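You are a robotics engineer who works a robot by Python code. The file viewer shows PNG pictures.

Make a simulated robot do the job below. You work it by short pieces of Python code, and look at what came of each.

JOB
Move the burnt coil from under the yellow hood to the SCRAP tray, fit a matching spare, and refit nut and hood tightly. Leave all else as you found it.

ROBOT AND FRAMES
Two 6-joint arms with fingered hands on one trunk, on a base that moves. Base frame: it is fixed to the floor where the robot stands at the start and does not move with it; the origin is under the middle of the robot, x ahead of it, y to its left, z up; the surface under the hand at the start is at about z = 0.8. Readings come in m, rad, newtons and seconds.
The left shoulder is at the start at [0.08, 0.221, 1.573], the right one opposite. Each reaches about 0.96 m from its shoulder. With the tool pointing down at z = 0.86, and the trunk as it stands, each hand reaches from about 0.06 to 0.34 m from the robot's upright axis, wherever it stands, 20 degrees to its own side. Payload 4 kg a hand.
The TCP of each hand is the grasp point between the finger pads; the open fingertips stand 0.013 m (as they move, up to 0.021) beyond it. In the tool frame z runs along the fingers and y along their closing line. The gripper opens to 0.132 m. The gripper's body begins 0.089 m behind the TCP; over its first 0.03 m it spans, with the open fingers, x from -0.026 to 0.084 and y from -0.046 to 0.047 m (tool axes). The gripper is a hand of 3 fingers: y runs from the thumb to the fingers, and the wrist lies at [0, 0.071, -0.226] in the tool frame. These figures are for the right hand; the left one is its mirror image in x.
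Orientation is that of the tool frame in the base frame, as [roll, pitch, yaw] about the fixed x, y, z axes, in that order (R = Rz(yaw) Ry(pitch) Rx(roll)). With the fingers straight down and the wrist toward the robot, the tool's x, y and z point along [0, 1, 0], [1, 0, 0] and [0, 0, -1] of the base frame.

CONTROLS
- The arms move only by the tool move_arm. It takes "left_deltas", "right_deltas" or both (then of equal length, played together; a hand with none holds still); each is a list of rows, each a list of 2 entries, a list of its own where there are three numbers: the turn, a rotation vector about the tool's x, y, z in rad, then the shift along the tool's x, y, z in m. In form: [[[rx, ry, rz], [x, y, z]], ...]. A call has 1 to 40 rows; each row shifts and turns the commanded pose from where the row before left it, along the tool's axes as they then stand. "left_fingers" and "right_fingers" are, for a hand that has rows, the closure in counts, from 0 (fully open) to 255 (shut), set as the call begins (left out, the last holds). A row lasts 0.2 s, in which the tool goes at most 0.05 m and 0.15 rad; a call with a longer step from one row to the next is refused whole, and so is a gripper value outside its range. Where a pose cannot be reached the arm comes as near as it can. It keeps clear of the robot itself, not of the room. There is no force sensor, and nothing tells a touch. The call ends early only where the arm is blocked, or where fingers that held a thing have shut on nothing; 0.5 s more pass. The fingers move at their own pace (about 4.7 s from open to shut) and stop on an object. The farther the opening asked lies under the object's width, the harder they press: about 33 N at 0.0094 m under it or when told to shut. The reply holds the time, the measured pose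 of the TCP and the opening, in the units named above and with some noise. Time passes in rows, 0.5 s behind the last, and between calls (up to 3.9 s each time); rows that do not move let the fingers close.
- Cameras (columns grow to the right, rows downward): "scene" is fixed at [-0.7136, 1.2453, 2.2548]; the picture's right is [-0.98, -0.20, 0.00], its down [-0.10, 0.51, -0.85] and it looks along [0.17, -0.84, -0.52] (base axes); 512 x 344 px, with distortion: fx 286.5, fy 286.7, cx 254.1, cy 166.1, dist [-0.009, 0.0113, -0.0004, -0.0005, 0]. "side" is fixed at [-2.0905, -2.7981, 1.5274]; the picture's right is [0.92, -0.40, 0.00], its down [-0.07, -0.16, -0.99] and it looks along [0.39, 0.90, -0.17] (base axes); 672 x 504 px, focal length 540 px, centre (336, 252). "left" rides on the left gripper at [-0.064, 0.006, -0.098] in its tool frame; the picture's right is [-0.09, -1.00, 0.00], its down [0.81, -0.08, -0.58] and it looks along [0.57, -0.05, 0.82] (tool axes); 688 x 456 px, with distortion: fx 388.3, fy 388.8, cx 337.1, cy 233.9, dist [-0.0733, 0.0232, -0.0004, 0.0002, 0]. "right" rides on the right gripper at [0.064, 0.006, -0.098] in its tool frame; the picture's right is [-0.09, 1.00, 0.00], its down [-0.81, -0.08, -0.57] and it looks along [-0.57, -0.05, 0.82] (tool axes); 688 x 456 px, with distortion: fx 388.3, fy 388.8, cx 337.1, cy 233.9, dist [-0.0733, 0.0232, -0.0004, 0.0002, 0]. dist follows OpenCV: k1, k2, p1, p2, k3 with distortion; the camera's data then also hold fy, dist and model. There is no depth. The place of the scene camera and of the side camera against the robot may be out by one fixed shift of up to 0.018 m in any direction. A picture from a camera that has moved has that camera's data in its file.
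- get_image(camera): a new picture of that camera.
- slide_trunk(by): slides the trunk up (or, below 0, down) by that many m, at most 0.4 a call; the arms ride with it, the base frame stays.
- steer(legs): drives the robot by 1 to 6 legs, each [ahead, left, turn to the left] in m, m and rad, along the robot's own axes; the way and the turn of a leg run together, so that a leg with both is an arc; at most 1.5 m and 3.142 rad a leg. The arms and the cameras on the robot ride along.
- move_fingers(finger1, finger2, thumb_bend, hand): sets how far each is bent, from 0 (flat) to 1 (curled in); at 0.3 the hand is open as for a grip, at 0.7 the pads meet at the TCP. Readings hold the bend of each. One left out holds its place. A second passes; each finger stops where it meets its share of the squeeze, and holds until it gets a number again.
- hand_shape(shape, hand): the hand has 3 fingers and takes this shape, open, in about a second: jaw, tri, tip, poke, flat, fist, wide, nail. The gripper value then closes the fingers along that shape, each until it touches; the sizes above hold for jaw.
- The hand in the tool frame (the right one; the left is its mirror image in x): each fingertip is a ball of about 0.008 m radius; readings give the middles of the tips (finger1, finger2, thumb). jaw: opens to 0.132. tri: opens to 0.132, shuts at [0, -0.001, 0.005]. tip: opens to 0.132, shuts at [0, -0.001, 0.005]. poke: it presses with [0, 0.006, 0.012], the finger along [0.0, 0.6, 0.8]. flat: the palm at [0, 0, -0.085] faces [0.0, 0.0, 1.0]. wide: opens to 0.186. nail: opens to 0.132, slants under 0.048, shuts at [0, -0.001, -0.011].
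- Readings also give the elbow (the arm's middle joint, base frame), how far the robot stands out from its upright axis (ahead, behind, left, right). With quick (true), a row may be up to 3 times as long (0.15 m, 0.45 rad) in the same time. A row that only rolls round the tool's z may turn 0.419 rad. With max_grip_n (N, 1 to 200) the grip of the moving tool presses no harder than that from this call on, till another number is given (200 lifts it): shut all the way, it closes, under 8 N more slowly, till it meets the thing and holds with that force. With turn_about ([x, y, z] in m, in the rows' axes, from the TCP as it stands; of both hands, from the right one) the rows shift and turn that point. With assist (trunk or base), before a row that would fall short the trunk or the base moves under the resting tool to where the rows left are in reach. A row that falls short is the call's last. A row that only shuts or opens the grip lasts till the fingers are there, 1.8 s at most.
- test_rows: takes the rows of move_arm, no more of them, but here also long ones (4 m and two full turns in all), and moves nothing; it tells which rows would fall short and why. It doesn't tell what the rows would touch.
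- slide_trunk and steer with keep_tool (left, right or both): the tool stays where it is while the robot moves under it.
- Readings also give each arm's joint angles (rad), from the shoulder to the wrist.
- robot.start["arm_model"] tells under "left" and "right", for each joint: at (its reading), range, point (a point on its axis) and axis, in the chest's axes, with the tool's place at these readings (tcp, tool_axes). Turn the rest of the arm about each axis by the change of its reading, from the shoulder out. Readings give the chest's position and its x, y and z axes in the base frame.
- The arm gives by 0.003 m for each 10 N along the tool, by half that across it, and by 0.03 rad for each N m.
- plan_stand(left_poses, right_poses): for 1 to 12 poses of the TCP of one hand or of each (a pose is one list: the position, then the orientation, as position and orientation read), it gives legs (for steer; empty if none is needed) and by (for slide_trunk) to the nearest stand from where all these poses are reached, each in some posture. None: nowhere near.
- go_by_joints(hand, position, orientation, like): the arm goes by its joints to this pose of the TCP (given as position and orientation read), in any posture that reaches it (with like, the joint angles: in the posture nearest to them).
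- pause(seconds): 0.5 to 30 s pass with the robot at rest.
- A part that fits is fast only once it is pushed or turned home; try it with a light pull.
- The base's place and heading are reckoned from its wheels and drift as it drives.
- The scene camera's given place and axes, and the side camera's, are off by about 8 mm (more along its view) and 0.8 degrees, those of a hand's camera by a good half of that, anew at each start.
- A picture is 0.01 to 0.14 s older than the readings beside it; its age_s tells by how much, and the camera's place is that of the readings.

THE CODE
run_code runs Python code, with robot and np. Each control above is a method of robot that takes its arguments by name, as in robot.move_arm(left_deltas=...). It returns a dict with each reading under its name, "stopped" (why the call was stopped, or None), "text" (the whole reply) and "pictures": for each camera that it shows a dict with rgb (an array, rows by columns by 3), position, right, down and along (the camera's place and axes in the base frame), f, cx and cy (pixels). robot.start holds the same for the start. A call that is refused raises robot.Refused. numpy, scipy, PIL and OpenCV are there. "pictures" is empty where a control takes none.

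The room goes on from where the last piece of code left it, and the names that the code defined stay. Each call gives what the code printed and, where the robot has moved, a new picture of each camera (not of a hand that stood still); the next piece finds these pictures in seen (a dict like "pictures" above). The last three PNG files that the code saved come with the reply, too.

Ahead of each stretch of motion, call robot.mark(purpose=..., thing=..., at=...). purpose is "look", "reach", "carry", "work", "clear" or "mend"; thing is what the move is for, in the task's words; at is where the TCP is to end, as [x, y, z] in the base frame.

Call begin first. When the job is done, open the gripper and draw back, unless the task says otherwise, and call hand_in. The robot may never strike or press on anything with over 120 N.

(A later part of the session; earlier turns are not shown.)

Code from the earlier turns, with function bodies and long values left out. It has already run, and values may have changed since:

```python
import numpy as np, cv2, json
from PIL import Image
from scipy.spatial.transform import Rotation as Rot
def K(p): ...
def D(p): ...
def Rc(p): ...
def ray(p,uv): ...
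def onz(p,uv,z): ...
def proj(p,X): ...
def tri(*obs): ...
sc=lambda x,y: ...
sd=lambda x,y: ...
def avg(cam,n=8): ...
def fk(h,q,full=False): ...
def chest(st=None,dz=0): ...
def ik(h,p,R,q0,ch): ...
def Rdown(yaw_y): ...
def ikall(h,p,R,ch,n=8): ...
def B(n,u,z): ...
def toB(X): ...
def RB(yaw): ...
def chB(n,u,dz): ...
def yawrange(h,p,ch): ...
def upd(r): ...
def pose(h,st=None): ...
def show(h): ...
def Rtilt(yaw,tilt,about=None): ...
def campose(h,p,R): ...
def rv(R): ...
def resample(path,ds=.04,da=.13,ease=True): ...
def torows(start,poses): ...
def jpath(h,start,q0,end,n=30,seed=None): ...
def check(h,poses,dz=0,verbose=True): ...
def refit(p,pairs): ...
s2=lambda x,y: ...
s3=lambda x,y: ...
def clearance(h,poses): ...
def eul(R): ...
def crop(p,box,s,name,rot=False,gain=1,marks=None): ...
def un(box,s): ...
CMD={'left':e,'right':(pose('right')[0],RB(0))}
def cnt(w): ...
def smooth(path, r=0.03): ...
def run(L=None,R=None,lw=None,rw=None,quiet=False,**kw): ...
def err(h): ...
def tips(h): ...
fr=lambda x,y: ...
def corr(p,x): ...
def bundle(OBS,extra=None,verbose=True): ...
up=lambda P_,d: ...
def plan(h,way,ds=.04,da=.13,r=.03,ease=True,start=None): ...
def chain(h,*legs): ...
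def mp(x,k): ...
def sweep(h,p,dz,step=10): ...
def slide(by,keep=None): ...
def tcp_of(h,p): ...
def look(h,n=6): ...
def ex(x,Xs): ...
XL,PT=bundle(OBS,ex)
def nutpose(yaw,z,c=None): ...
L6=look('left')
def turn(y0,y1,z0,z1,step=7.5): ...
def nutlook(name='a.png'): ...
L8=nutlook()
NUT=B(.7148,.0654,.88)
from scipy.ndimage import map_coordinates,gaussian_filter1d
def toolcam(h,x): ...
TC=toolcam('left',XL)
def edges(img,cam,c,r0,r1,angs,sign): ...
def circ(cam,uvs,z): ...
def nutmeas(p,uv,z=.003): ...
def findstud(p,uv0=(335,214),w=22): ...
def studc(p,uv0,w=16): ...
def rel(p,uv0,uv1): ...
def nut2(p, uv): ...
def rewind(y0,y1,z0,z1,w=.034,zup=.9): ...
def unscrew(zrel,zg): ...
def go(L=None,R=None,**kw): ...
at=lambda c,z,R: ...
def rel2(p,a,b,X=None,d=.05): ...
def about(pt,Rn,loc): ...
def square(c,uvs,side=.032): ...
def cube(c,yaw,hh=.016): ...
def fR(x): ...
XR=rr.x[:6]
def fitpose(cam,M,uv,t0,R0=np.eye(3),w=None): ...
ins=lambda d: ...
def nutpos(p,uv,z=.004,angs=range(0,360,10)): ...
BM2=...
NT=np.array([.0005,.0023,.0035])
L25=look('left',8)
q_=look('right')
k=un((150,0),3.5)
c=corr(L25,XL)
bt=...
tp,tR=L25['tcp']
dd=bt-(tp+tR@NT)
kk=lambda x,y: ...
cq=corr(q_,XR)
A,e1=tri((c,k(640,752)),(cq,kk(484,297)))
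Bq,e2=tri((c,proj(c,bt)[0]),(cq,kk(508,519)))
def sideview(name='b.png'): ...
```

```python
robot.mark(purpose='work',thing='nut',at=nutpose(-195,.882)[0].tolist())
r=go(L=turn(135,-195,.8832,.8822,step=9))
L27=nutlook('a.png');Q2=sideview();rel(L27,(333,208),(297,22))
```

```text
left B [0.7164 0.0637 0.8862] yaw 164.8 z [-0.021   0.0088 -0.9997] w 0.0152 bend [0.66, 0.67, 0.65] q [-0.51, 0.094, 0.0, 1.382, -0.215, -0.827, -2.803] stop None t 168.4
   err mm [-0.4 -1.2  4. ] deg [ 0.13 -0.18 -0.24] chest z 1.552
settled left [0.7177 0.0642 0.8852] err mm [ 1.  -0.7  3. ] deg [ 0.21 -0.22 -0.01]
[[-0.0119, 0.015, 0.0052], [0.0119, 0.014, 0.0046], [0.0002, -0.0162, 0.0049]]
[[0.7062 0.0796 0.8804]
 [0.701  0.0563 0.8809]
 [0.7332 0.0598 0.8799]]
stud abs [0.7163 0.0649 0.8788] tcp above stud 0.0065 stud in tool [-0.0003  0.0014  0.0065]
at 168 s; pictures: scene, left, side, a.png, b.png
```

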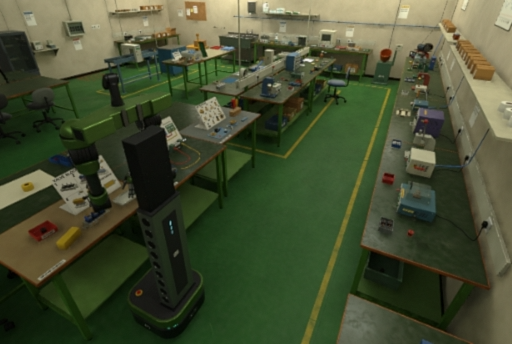

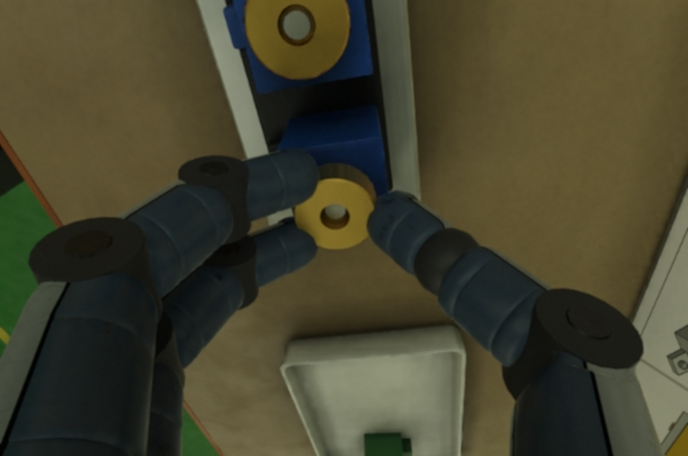

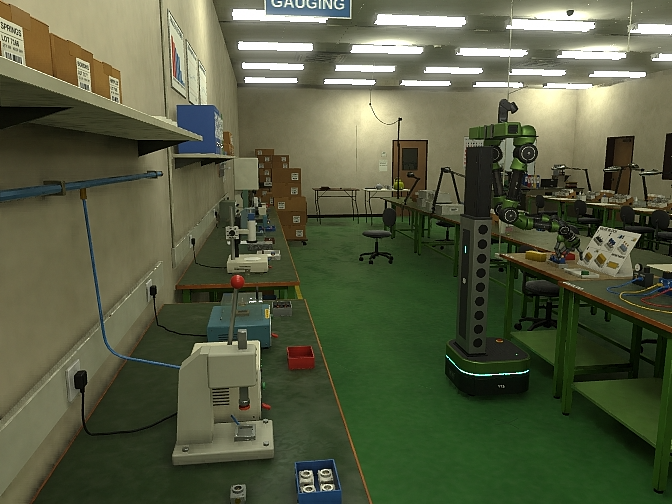

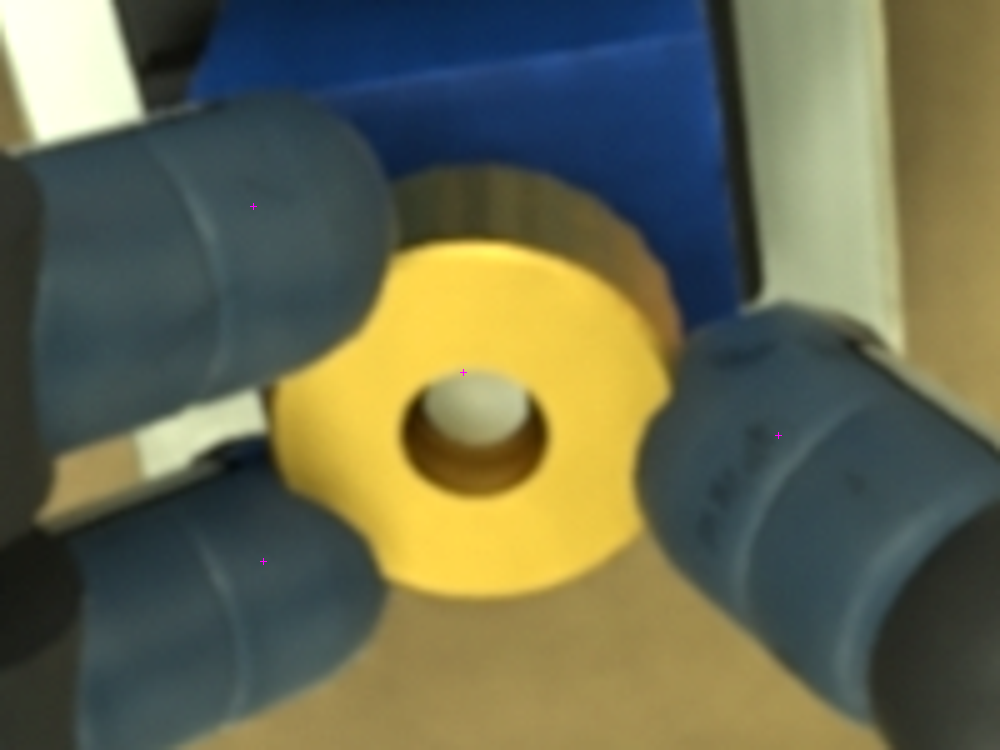

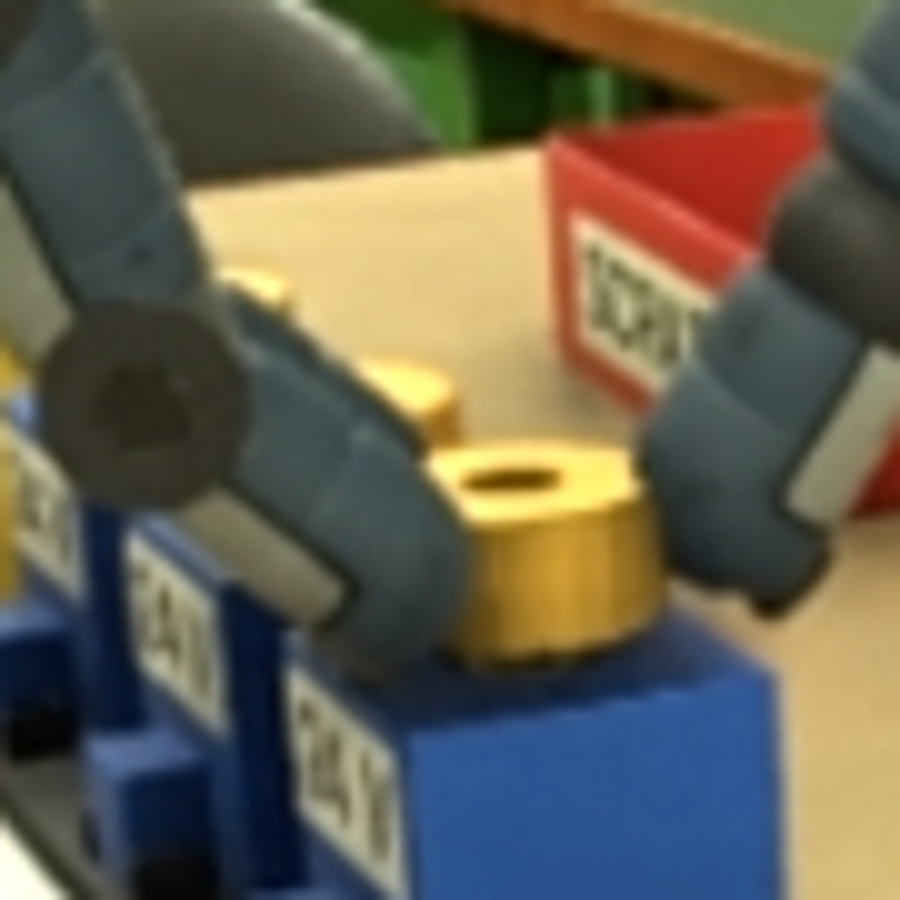

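```python
TL=Rot.from_rotvec([-.015,0,0]).as_matrix()
def relv(p,uv0,uv1):
    c=corr(p,XL);a,b=studc(p,uv0),studc(p,uv1)
    z=c['position'][2]-.1;A,Bq=onz(c,a,z),onz(c,b,z);s=.05/np.linalg.norm(A-Bq);A=c['position']+(A-c['position'])*s
    v=p['tcp'][1].T@(A-p['tcp'][0]);print('stud in tool',v);return v
r=rewind(-195,135,.8835,.8825)
p=nutlook('a.png');v=relv(p,(332,212),(200,78))
```

```text
settled left [0.7137 0.0652 0.9006] err mm [-2.5  1.2 18.1] deg [  0.82  -0.82 179.76]
[[-0.0128, 0.025, 0.0052], [0.0122, 0.0245, 0.0048], [-0.0006, -0.027, 0.0046]]
[[0.7222 0.0384 0.8954]
 [0.7396 0.0564 0.8958]
 [0.6942 0.084  0.8959]]
stud in tool [-0.0041 -0.0024 -0.0081]
at 172 s; pictures: scene, left, side, a.png
```

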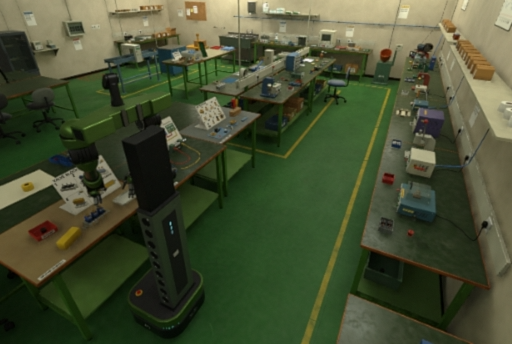

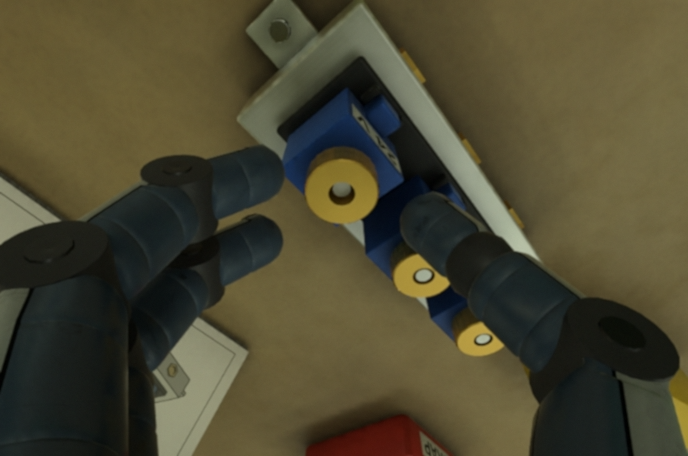

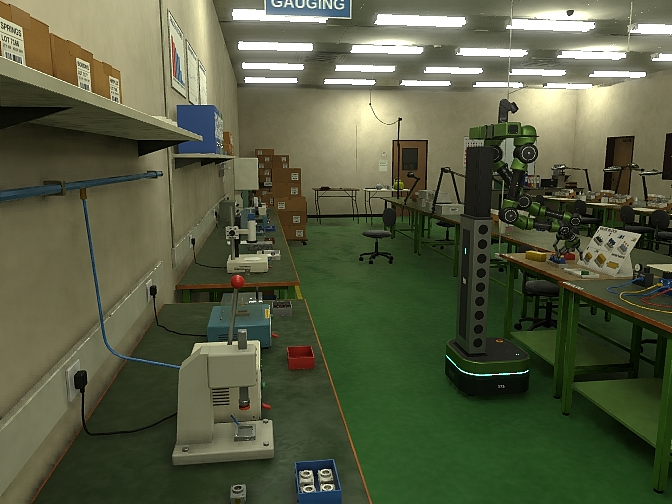

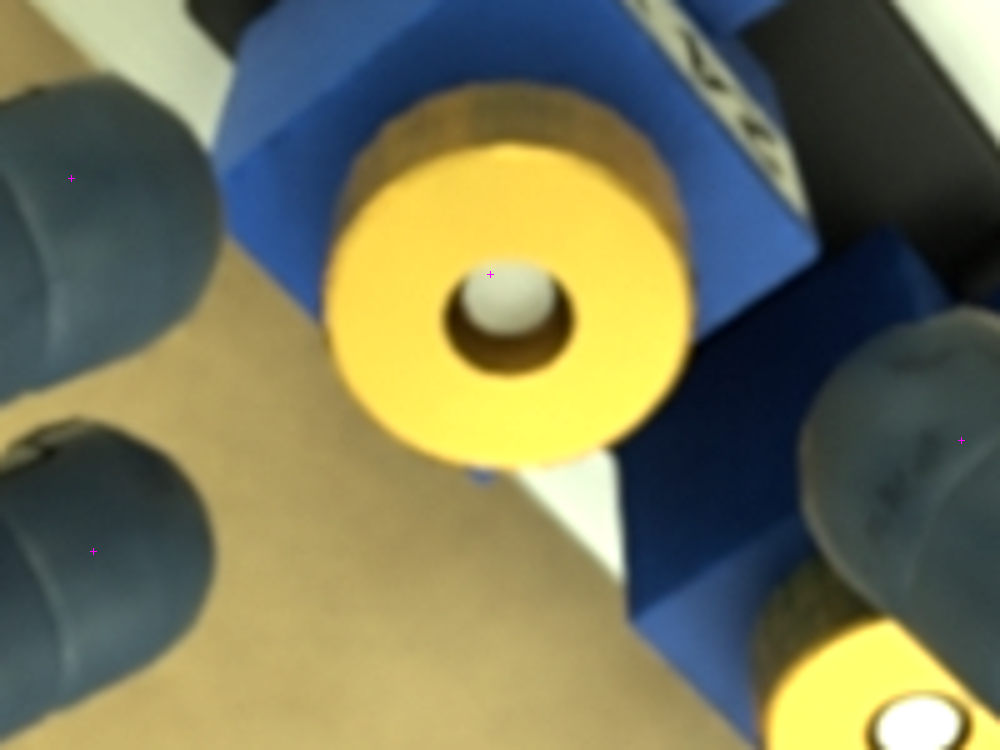

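```python
print(r['text'])
```

```text
clock: 171.8
left_position: [0.708, -0.1254, 0.9026]
left_orientation: [3.138, -0.002, 0.516]
left_grip_width: 0.0344
left_shape: jaw
left_bend: [0.6, 0.6, 0.6]
left_fingertips: [[-0.0128, 0.025, 0.0052], [0.0122, 0.0245, 0.0048], [-0.0006, -0.027, 0.0046]]
left_joint angles: [-0.515, 0.496, 0.0, 0.853, -0.194, -2.016, -0.293]
left_elbow: [0.5089, 0.0472, 1.2411]
left hand out of reach, approached as far as the arm can: row 15 (row 15: joint 5 at its end (1 is at the shoulder); short by 0.001 m and 0.262 rad)
right_position: [0.5886, -0.3011, 0.9011]
right_orientation: [-3.135, 0.437, -2.18]
right_grip_width: 0.1254
right_shape: jaw
right_bend: [0.32, 0.32, 0.32]
right_fingertips: [[0.012, 0.0701, 0.0049], [-0.0124, 0.0707, 0.0049], [0.0, -0.0706, 0.0051]]
right_joint angles: [0.161, -0.318, 0.0, 1.772, 0.321, -0.686, -2.967]
right_elbow: [0.1693, -0.194, 1.1823]
left joints allow a turn about the tool's z of: [2.618, 0.0]
trunk travel left (down, up): [-0.805, 0.035]
robot x, y, heading: [0.2225, 0.0065, -0.265]
stands out: [0.615, 0.29, 0.317, 0.322]
chest position: [0.2246, 0.0021, 1.5532]
chest axes: [[0.9644, -0.2646, -0.0018], [0.2646, 0.9644, 0.0007], [0.0016, -0.0011, 1.0]]
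at 172 s; pictures: none, as the robot has not moved
```

```python
pm,Rm=pose('left');CMD['left']=((pm+p['tcp'][0])/2,Rot.from_matrix([Rm,p['tcp'][1]]).mean().as_matrix())
_run=run
def run(*a,**k):
    r=_run(*a,**k)
    if 'out of reach' in r['text'] or r['stopped']: raise RuntimeError(r['text'])
    return r
def rolls(y0,y1,zup):
    c=NUT.copy();c[2]=zup;n=int(np.ceil(abs(y1-y0)/20))+1;wt=np.ones(n);wt[0]=wt[-1]=.5;s=np.cumsum(wt)/wt.sum()
    return [(c,RB(y0))]+[(c,RB(y0+(y1-y0)*a)) for a in s]
def rewind(y0,y1,z0,z1,w=.034,zup=.897):
    ps=[nutpose(y0,z0)]*4+[nutpose(y0,z0+.004)]+rolls(y0,y1,zup)+[nutpose(y1,z1+.006),nutpose(y1,z1+.002),nutpose(y1,z1)]
    return go(L=ps,lw=w,quiet=True)
r=go(L=rolls(-45,135,.897)+[nutpose(135,z) for z in[.89,.886,.884]])
p=nutlook('a.png');v=relv(p,(332,212),(200,78))
```

```text
left B [0.7167 0.0639 0.882 ] yaw 134.9 z [-0.0124  0.0096 -0.9999] w 0.0344 bend [0.6, 0.6, 0.6] q [-0.422, 0.096, 0.0, 1.374, 0.307, -0.841, 2.651] stop None t 174.9
   err mm [ 0.5 -0.1 -2. ] deg [-0.06  0.11 -0.09] chest z 1.5517
settled left [0.717  0.0636 0.8813] err mm [ 0.8 -0.4 -2.7] deg [-0.09  0.01  0.07]
[[-0.0128, 0.025, 0.0052], [0.0122, 0.0245, 0.0048], [-0.0006, -0.027, 0.0046]]
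[[0.7083 0.0903 0.8764]
 [0.691  0.0723 0.8769]
 [0.7365 0.045  0.8763]]
stud in tool [0.0014 0.0023 0.0045]
at 175 s; pictures: scene, left, side, a.png
```

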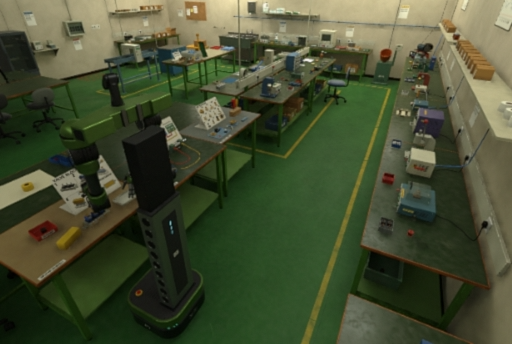

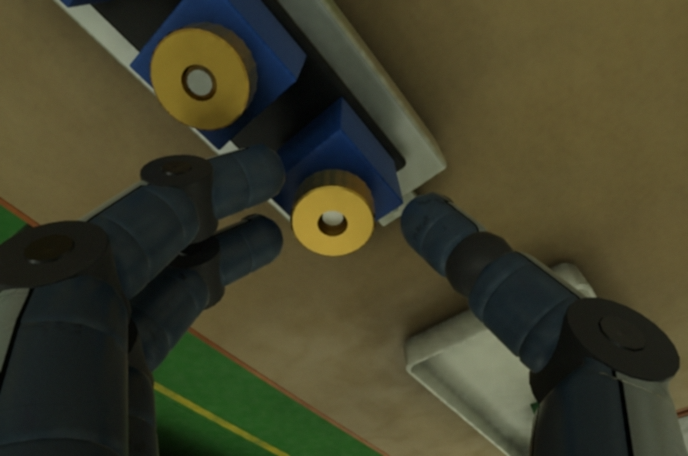

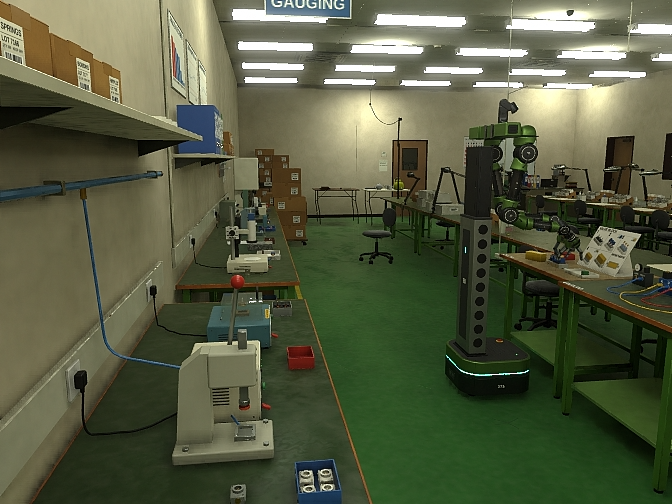

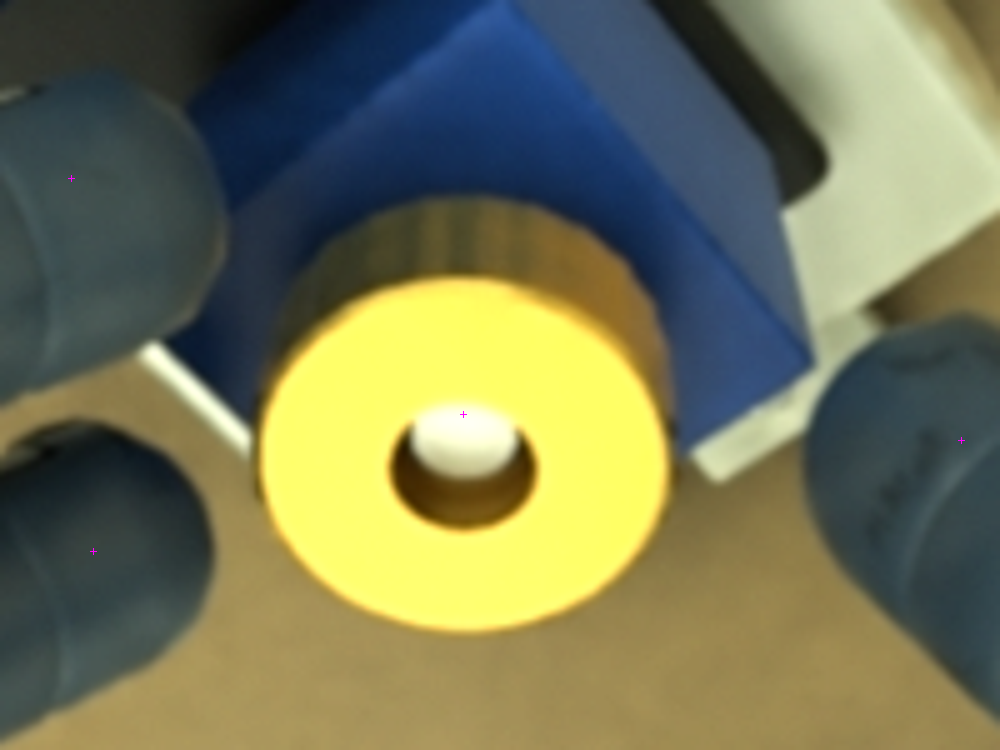

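```python
r=run(L=[nutpose(135,.886)]*5,lw=0,max_grip_n=10)
r=go(L=turn(135,-195,.886,.8848,step=9))
L28=nutlook('a.png');Q3=sideview();v=relv(L28,(333,210),(297,22))
```

```text
left B [0.7179 0.0646 0.8845] yaw 134.9 z [-0.0124  0.0096 -0.9999] w 0.0155 bend [0.65, 0.65, 0.66] q [-0.422, 0.094, 0.0, 1.379, 0.305, -0.848, 2.651] stop None t 176.5
   err mm [ 1.7  0.6 -1.5] deg [-0.06  0.11 -0.09] chest z 1.5517
left B [0.7165 0.0657 0.8836] yaw 164.8 z [-0.0111  0.0072 -0.9999] w 0.0146 bend [0.66, 0.66, 0.66] q [-0.51, 0.086, 0.0, 1.389, -0.22, -0.817, -2.8] stop None t 184.6
   err mm [-0.2  0.8 -1.2] deg [ 0.19 -0.19 -0.18] chest z 1.5525
settled left [0.717  0.0651 0.8848] err mm [0.2 0.2 0. ] deg [ 0.24 -0.25 -0.09]
[[-0.0122, 0.0153, 0.0052], [0.013, 0.0145, 0.0046], [-0.0001, -0.0152, 0.004]]
[[0.7053 0.0809 0.8798]
 [0.6995 0.0564 0.8803]
 [0.7316 0.0613 0.8806]]
stud in tool [0.0005 0.002  0.0047]
at 185 s; pictures: scene, left, side, a.png, b.png
```

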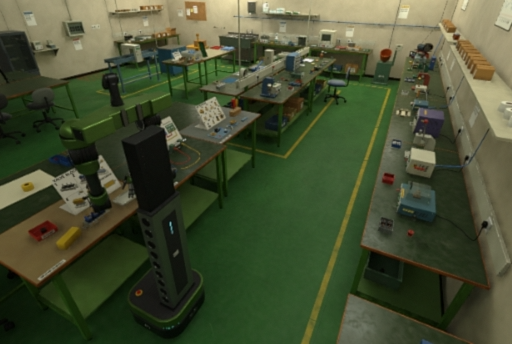

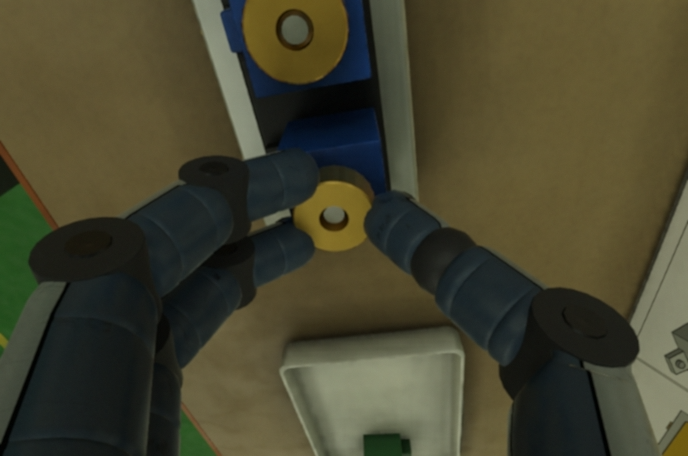

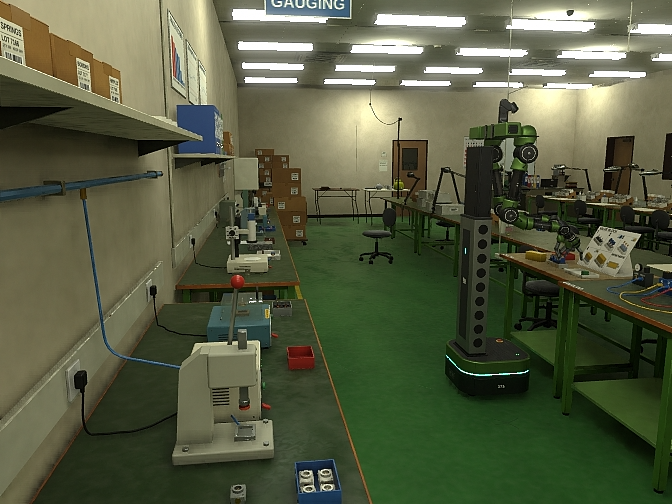

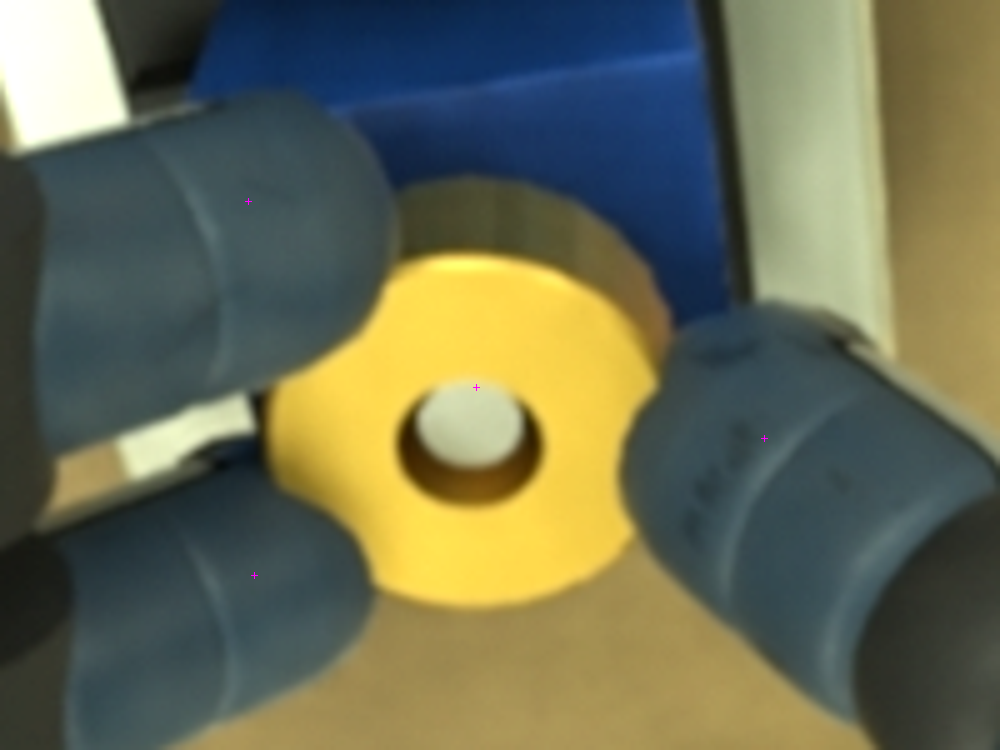

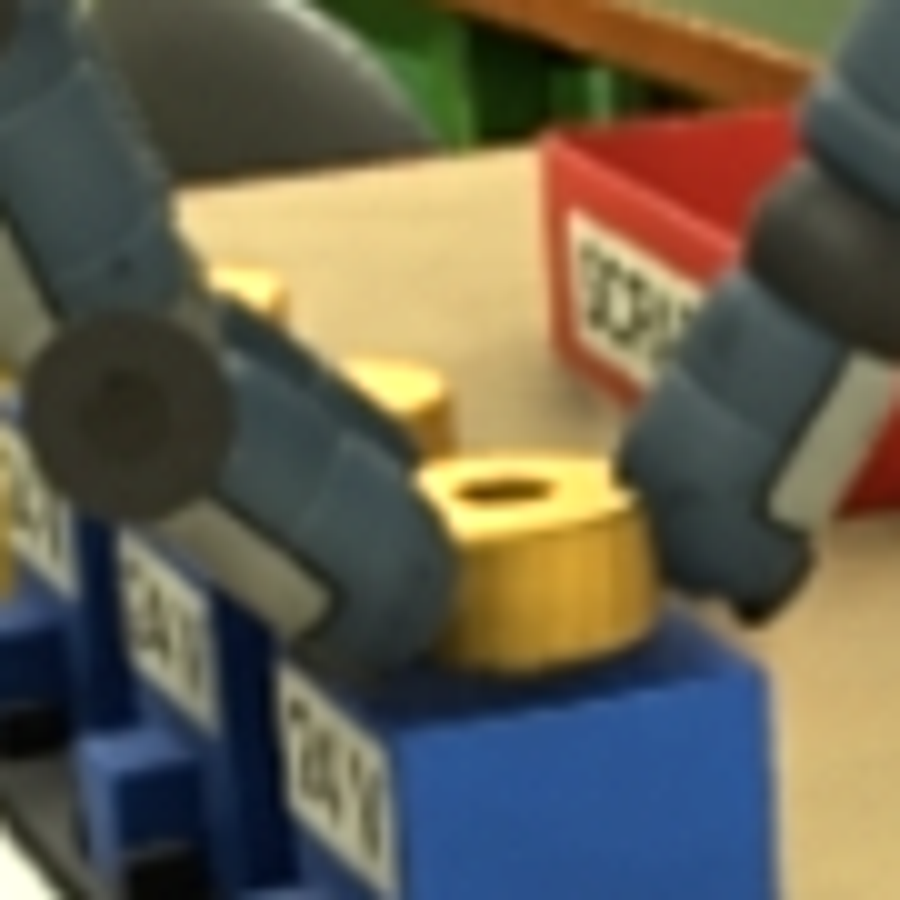

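```python
r=rewind(-195,135,.8848,.8848)
p=look('left',3);v=relv(p,(332,212),(200,78))
zg=.8848+np.clip(.0058-v[2],-.002,.002);print(zg)
r=run(L=[nutpose(135,zg)]*5,lw=0,max_grip_n=10)
r=go(L=turn(135,-195,zg,zg-.001,step=9))
L29=nutlook('a.png');Q4=sideview();v=relv(L29,(333,210),(297,22))
```

```text
settled left [0.7163 0.0649 0.8837] err mm [ 0.1  0.9 -1.1] deg [-0.21  0.03 -0.  ]
stud in tool [0.0001 0.0011 0.0065]
0.8840581858697956
left B [0.7152 0.0649 0.8844] yaw 134.8 z [-0.0138  0.0068 -0.9999] w 0.0153 bend [0.65, 0.66, 0.66] q [-0.422, 0.091, 0.0, 1.384, 0.309, -0.846, 2.649] stop None t 193.3
   err mm [-1.   0.9  0.3] deg [-0.22  0.19 -0.2 ] chest z 1.5511
left B [0.7172 0.0653 0.8839] yaw 164.7 z [-0.0213  0.0079 -0.9997] w 0.014 bend [0.66, 0.66, 0.67] q [-0.506, 0.091, 0.0, 1.382, -0.209, -0.819, -2.808] stop None t 201.5
   err mm [0.4 0.4 0.8] deg [ 0.22  0.39 -0.35] chest z 1.5511
settled left [0.7168 0.065  0.882 ] err mm [ 0.1  0.1 -1. ] deg [ 0.21  0.17 -0.08]
[[-0.0125, 0.0141, 0.0041], [0.0133, 0.0145, 0.0051], [0.0, -0.0157, 0.0038]]
[[0.7064 0.0807 0.8782]
 [0.6992 0.0559 0.8772]
 [0.7319 0.0609 0.8779]]
stud in tool [0.0003 0.002  0.0036]
at 201 s; pictures: scene, side, a.png, b.png
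```

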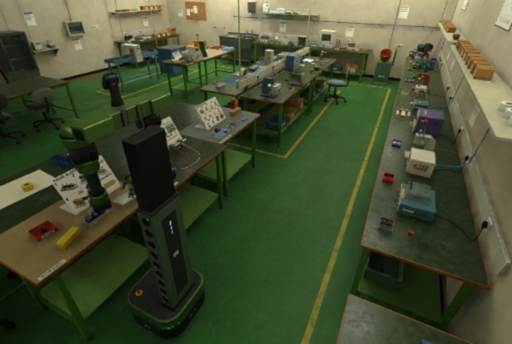

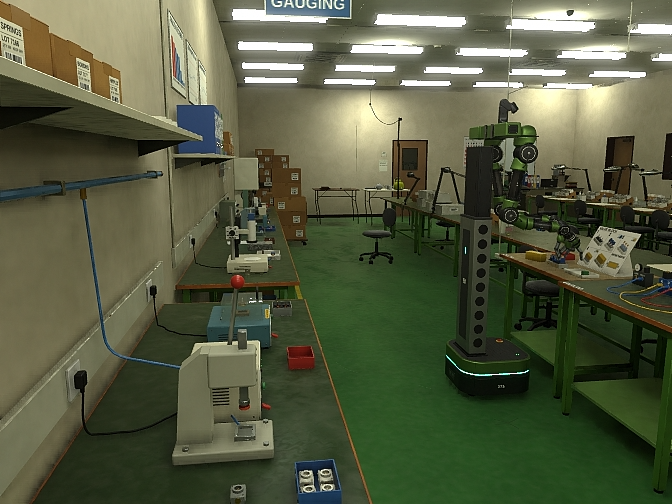

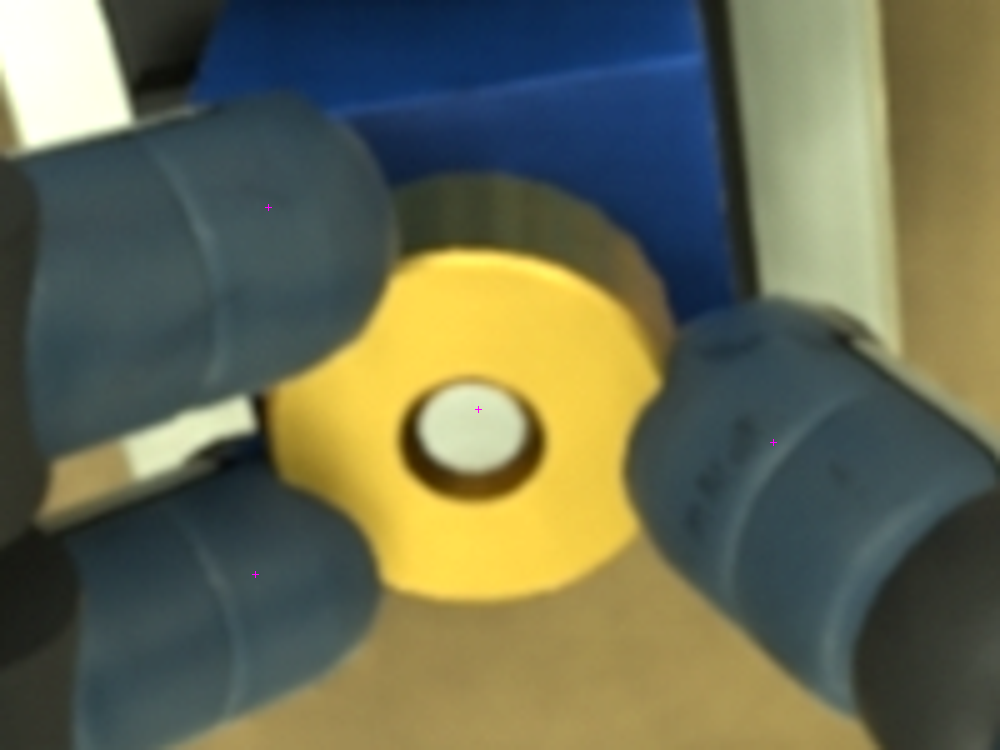

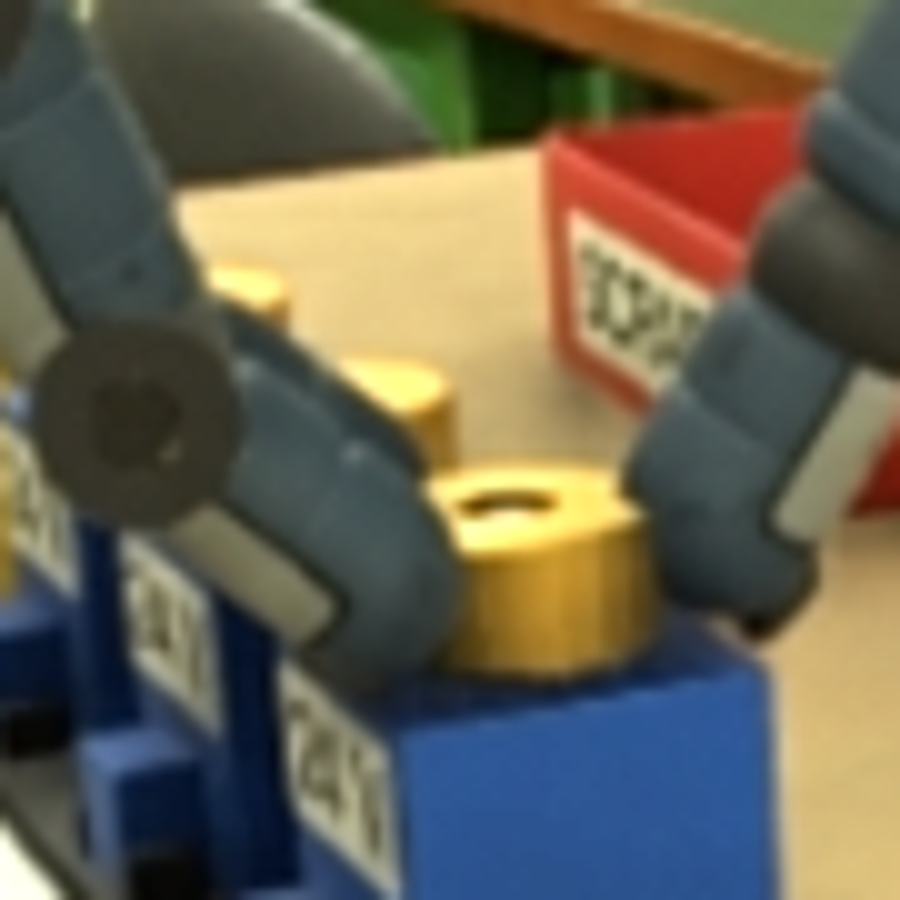

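```python
def holec(p,uv0=(334,216),z=.003):
    im=p['rgb'].astype(float);s=studc(p,uv0);c=onz(TC,s,z)
    h=circ(TC,edges(im[...,0]-im[...,2],TC,c,.0032,.0058,range(0,360,10),1),z)
    st_=circ(TC,edges(im[...,2],TC,c,.0015,.0045,range(0,360,10),-1),z)
    return h,(h[0]-st_[0])/.63*1e3
def band(p,z=.003):
    h,rec=holec(p,z=z);A=np.radians(np.linspace(130,250,480));Z=np.linspace(z+.0015,z+.0105,40)
    pts=np.array([[h[0]+.012*np.cos(a),h[1]+.012*np.sin(a),zz_] for zz_ in Z for a in A]);uv=proj(TC,pts)
    g=np.log(map_coordinates(p['rgb'][...,:2].mean(2),[uv[:,1],uv[:,0]],order=3).clip(1)).reshape(40,480)
    g=g-gaussian_filter1d(g,30,axis=1);print('recess %.2f'%rec);return np.clip(128+g*700,0,255).astype(np.uint8)
def bands(ps,name='c.png'):
    Image.fromarray(np.vstack([np.vstack([band(p),np.zeros((4,480),np.uint8)]) for p in ps])).resize((960,88*len(ps))).save(name)
r=rewind(-195,135,.8835,.8842)
p=look('left',3);v=relv(p,(332,212),(200,78))
zg=.8842+np.clip(.005-v[2],-.002,.002);print(zg)
r=run(L=[nutpose(135,zg)]*5,lw=0,max_grip_n=14)
M0=look('left');relv(M0,(332,212),(200,78))
r=go(L=turn(135,-80,zg,zg-.0004,step=9))
M1=nutlook('a.png');Q5=sideview();bands([L6,L8,L29,M0,M1])
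```

```text
settled left [0.7173 0.0638 0.886 ] err mm [ 1.1 -0.2  1.8] deg [-0.06  0.04  0.13]
stud in tool [0.001  0.0023 0.0071]
0.8822
left B [0.7158 0.0642 0.8855] yaw 135.0 z [-0.0124  0.0096 -0.9999] w 0.0154 bend [0.65, 0.66, 0.66] q [-0.426, 0.093, 0.0, 1.381, 0.302, -0.845, 2.656] stop None t 210.4
   err mm [-0.4  0.2  3.3] deg [-0.06  0.11 -0.03] chest z 1.5515
settled left [0.7158 0.063  0.8836] err mm [-0.4 -1.   1.4] deg [-0.02 -0.07  0.09]
stud in tool [0.0005 0.0023 0.0049]
left B [0.7134 0.0694 0.883 ] yaw -80.4 z [-0.0027 -0.0082 -1.    ] w 0.0154 bend [0.66, 0.66, 0.66] q [-0.576, 0.424, 0.0, 0.915, -0.499, -1.817, -0.829] stop None t 216.0
   err mm [-1.1  2.   1.2] deg [ 0.38  0.3  -0.42] chest z 1.5519
settled left [0.7142 0.0693 0.8816] err mm [-0.2  1.9 -0.2] deg [ 0.45  0.51 -0.35]
[[-0.0123, 0.0145, 0.0043], [0.0124, 0.0152, 0.0047], [0.0001, -0.0146, 0.0035]]
[[0.7045 0.0529 0.8775]
 [0.729  0.0563 0.8769]
 [0.7118 0.0837 0.878 ]]
recess 0.30
recess 1.08
recess 1.29
recess 1.30
recess 0.82
at 216 s; pictures: scene, left, side, a.png, b.png, c.png
```

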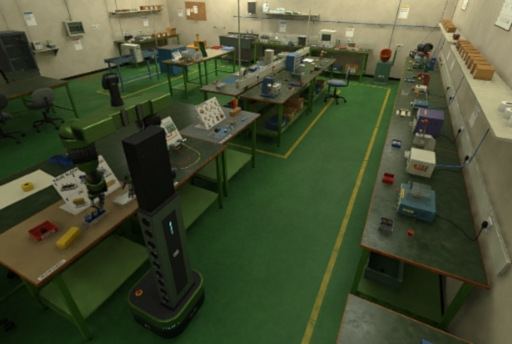

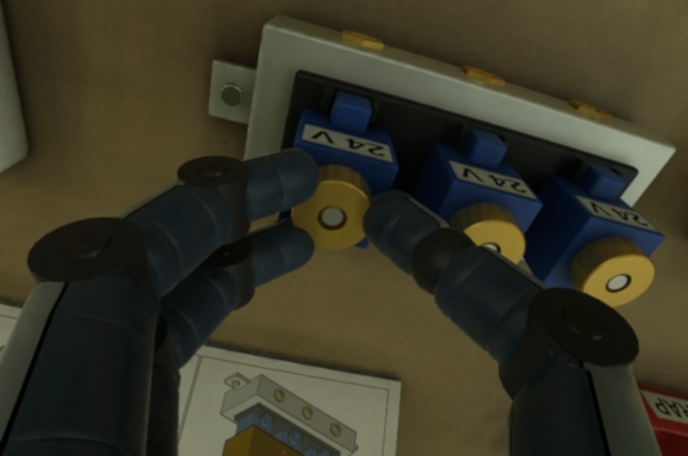

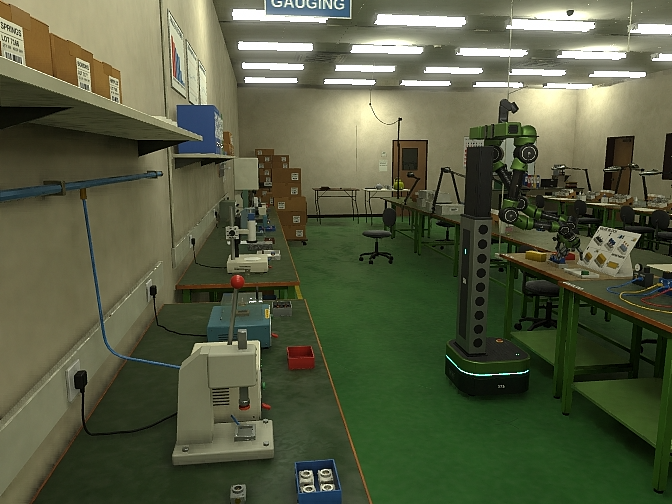

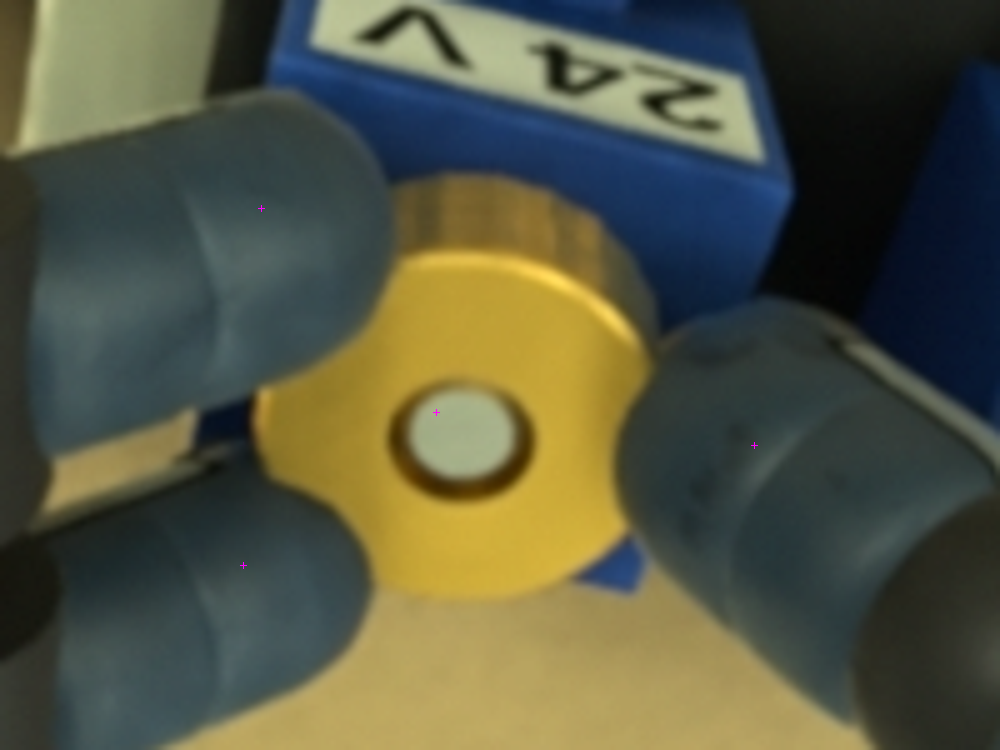

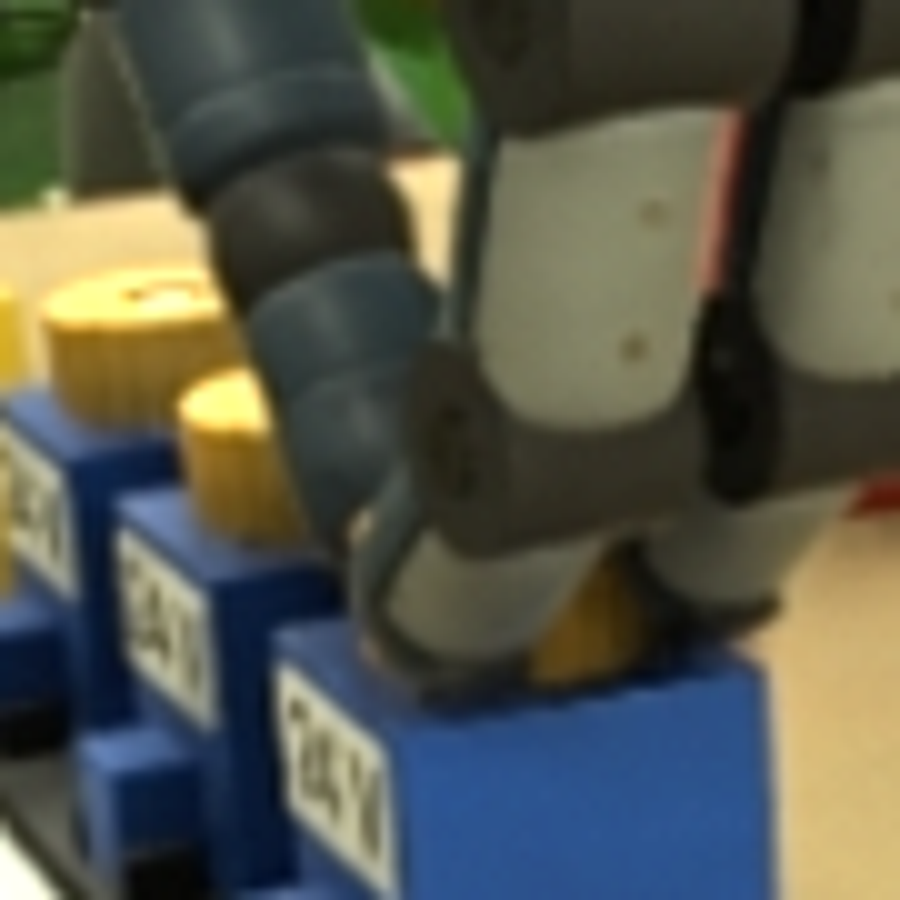

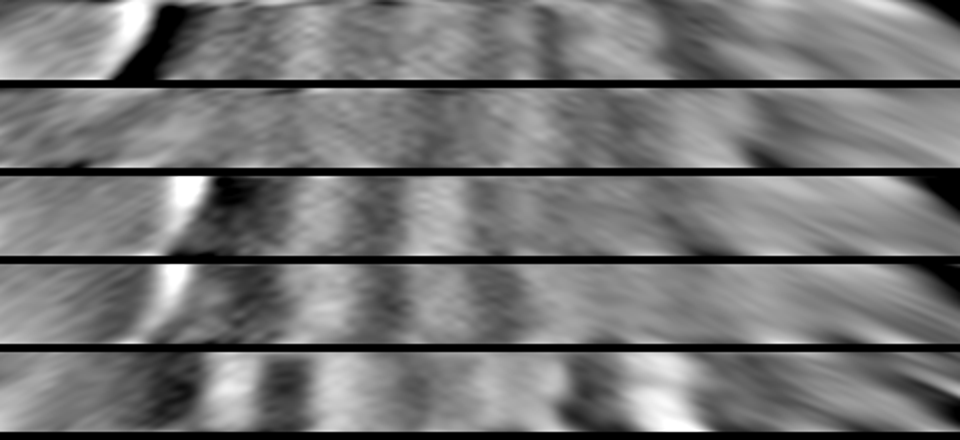

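```python
r=go(L=turn(-80,-195,zg-.0002,zg-.0002,step=9))
M2=nutlook('a.png');Q6=sideview();relv(M2,(333,214),(297,22));bands([L6,L8,L29,M1,M2])
```

```text
left B [0.7178 0.0649 0.8832] yaw 164.7 z [-0.0191  0.0083 -0.9998] w 0.0148 bend [0.66, 0.67, 0.66] q [-0.508, 0.091, 0.0, 1.381, -0.213, -0.819, -2.806] stop None t 219.3
   err mm [ 1.1 -0.   1.2] deg [ 0.25  0.26 -0.35] chest z 1.5525
settled left [0.7175 0.0647 0.8823] err mm [ 0.8 -0.2  0.3] deg [ 0.35  0.2  -0.19]
[[-0.0126, 0.015, 0.0048], [0.0122, 0.0143, 0.0037], [0.0001, -0.0146, 0.0035]]
[[0.7062 0.0808 0.8778]
 [0.7004 0.0567 0.8788]
 [0.7315 0.0608 0.8785]]
stud in tool [0.0003 0.0023 0.0033]
recess 0.30
recess 1.08
recess 1.29
recess 0.82
recess 0.39
at 219 s; pictures: scene, left, side, a.png, b.png, c.png
```

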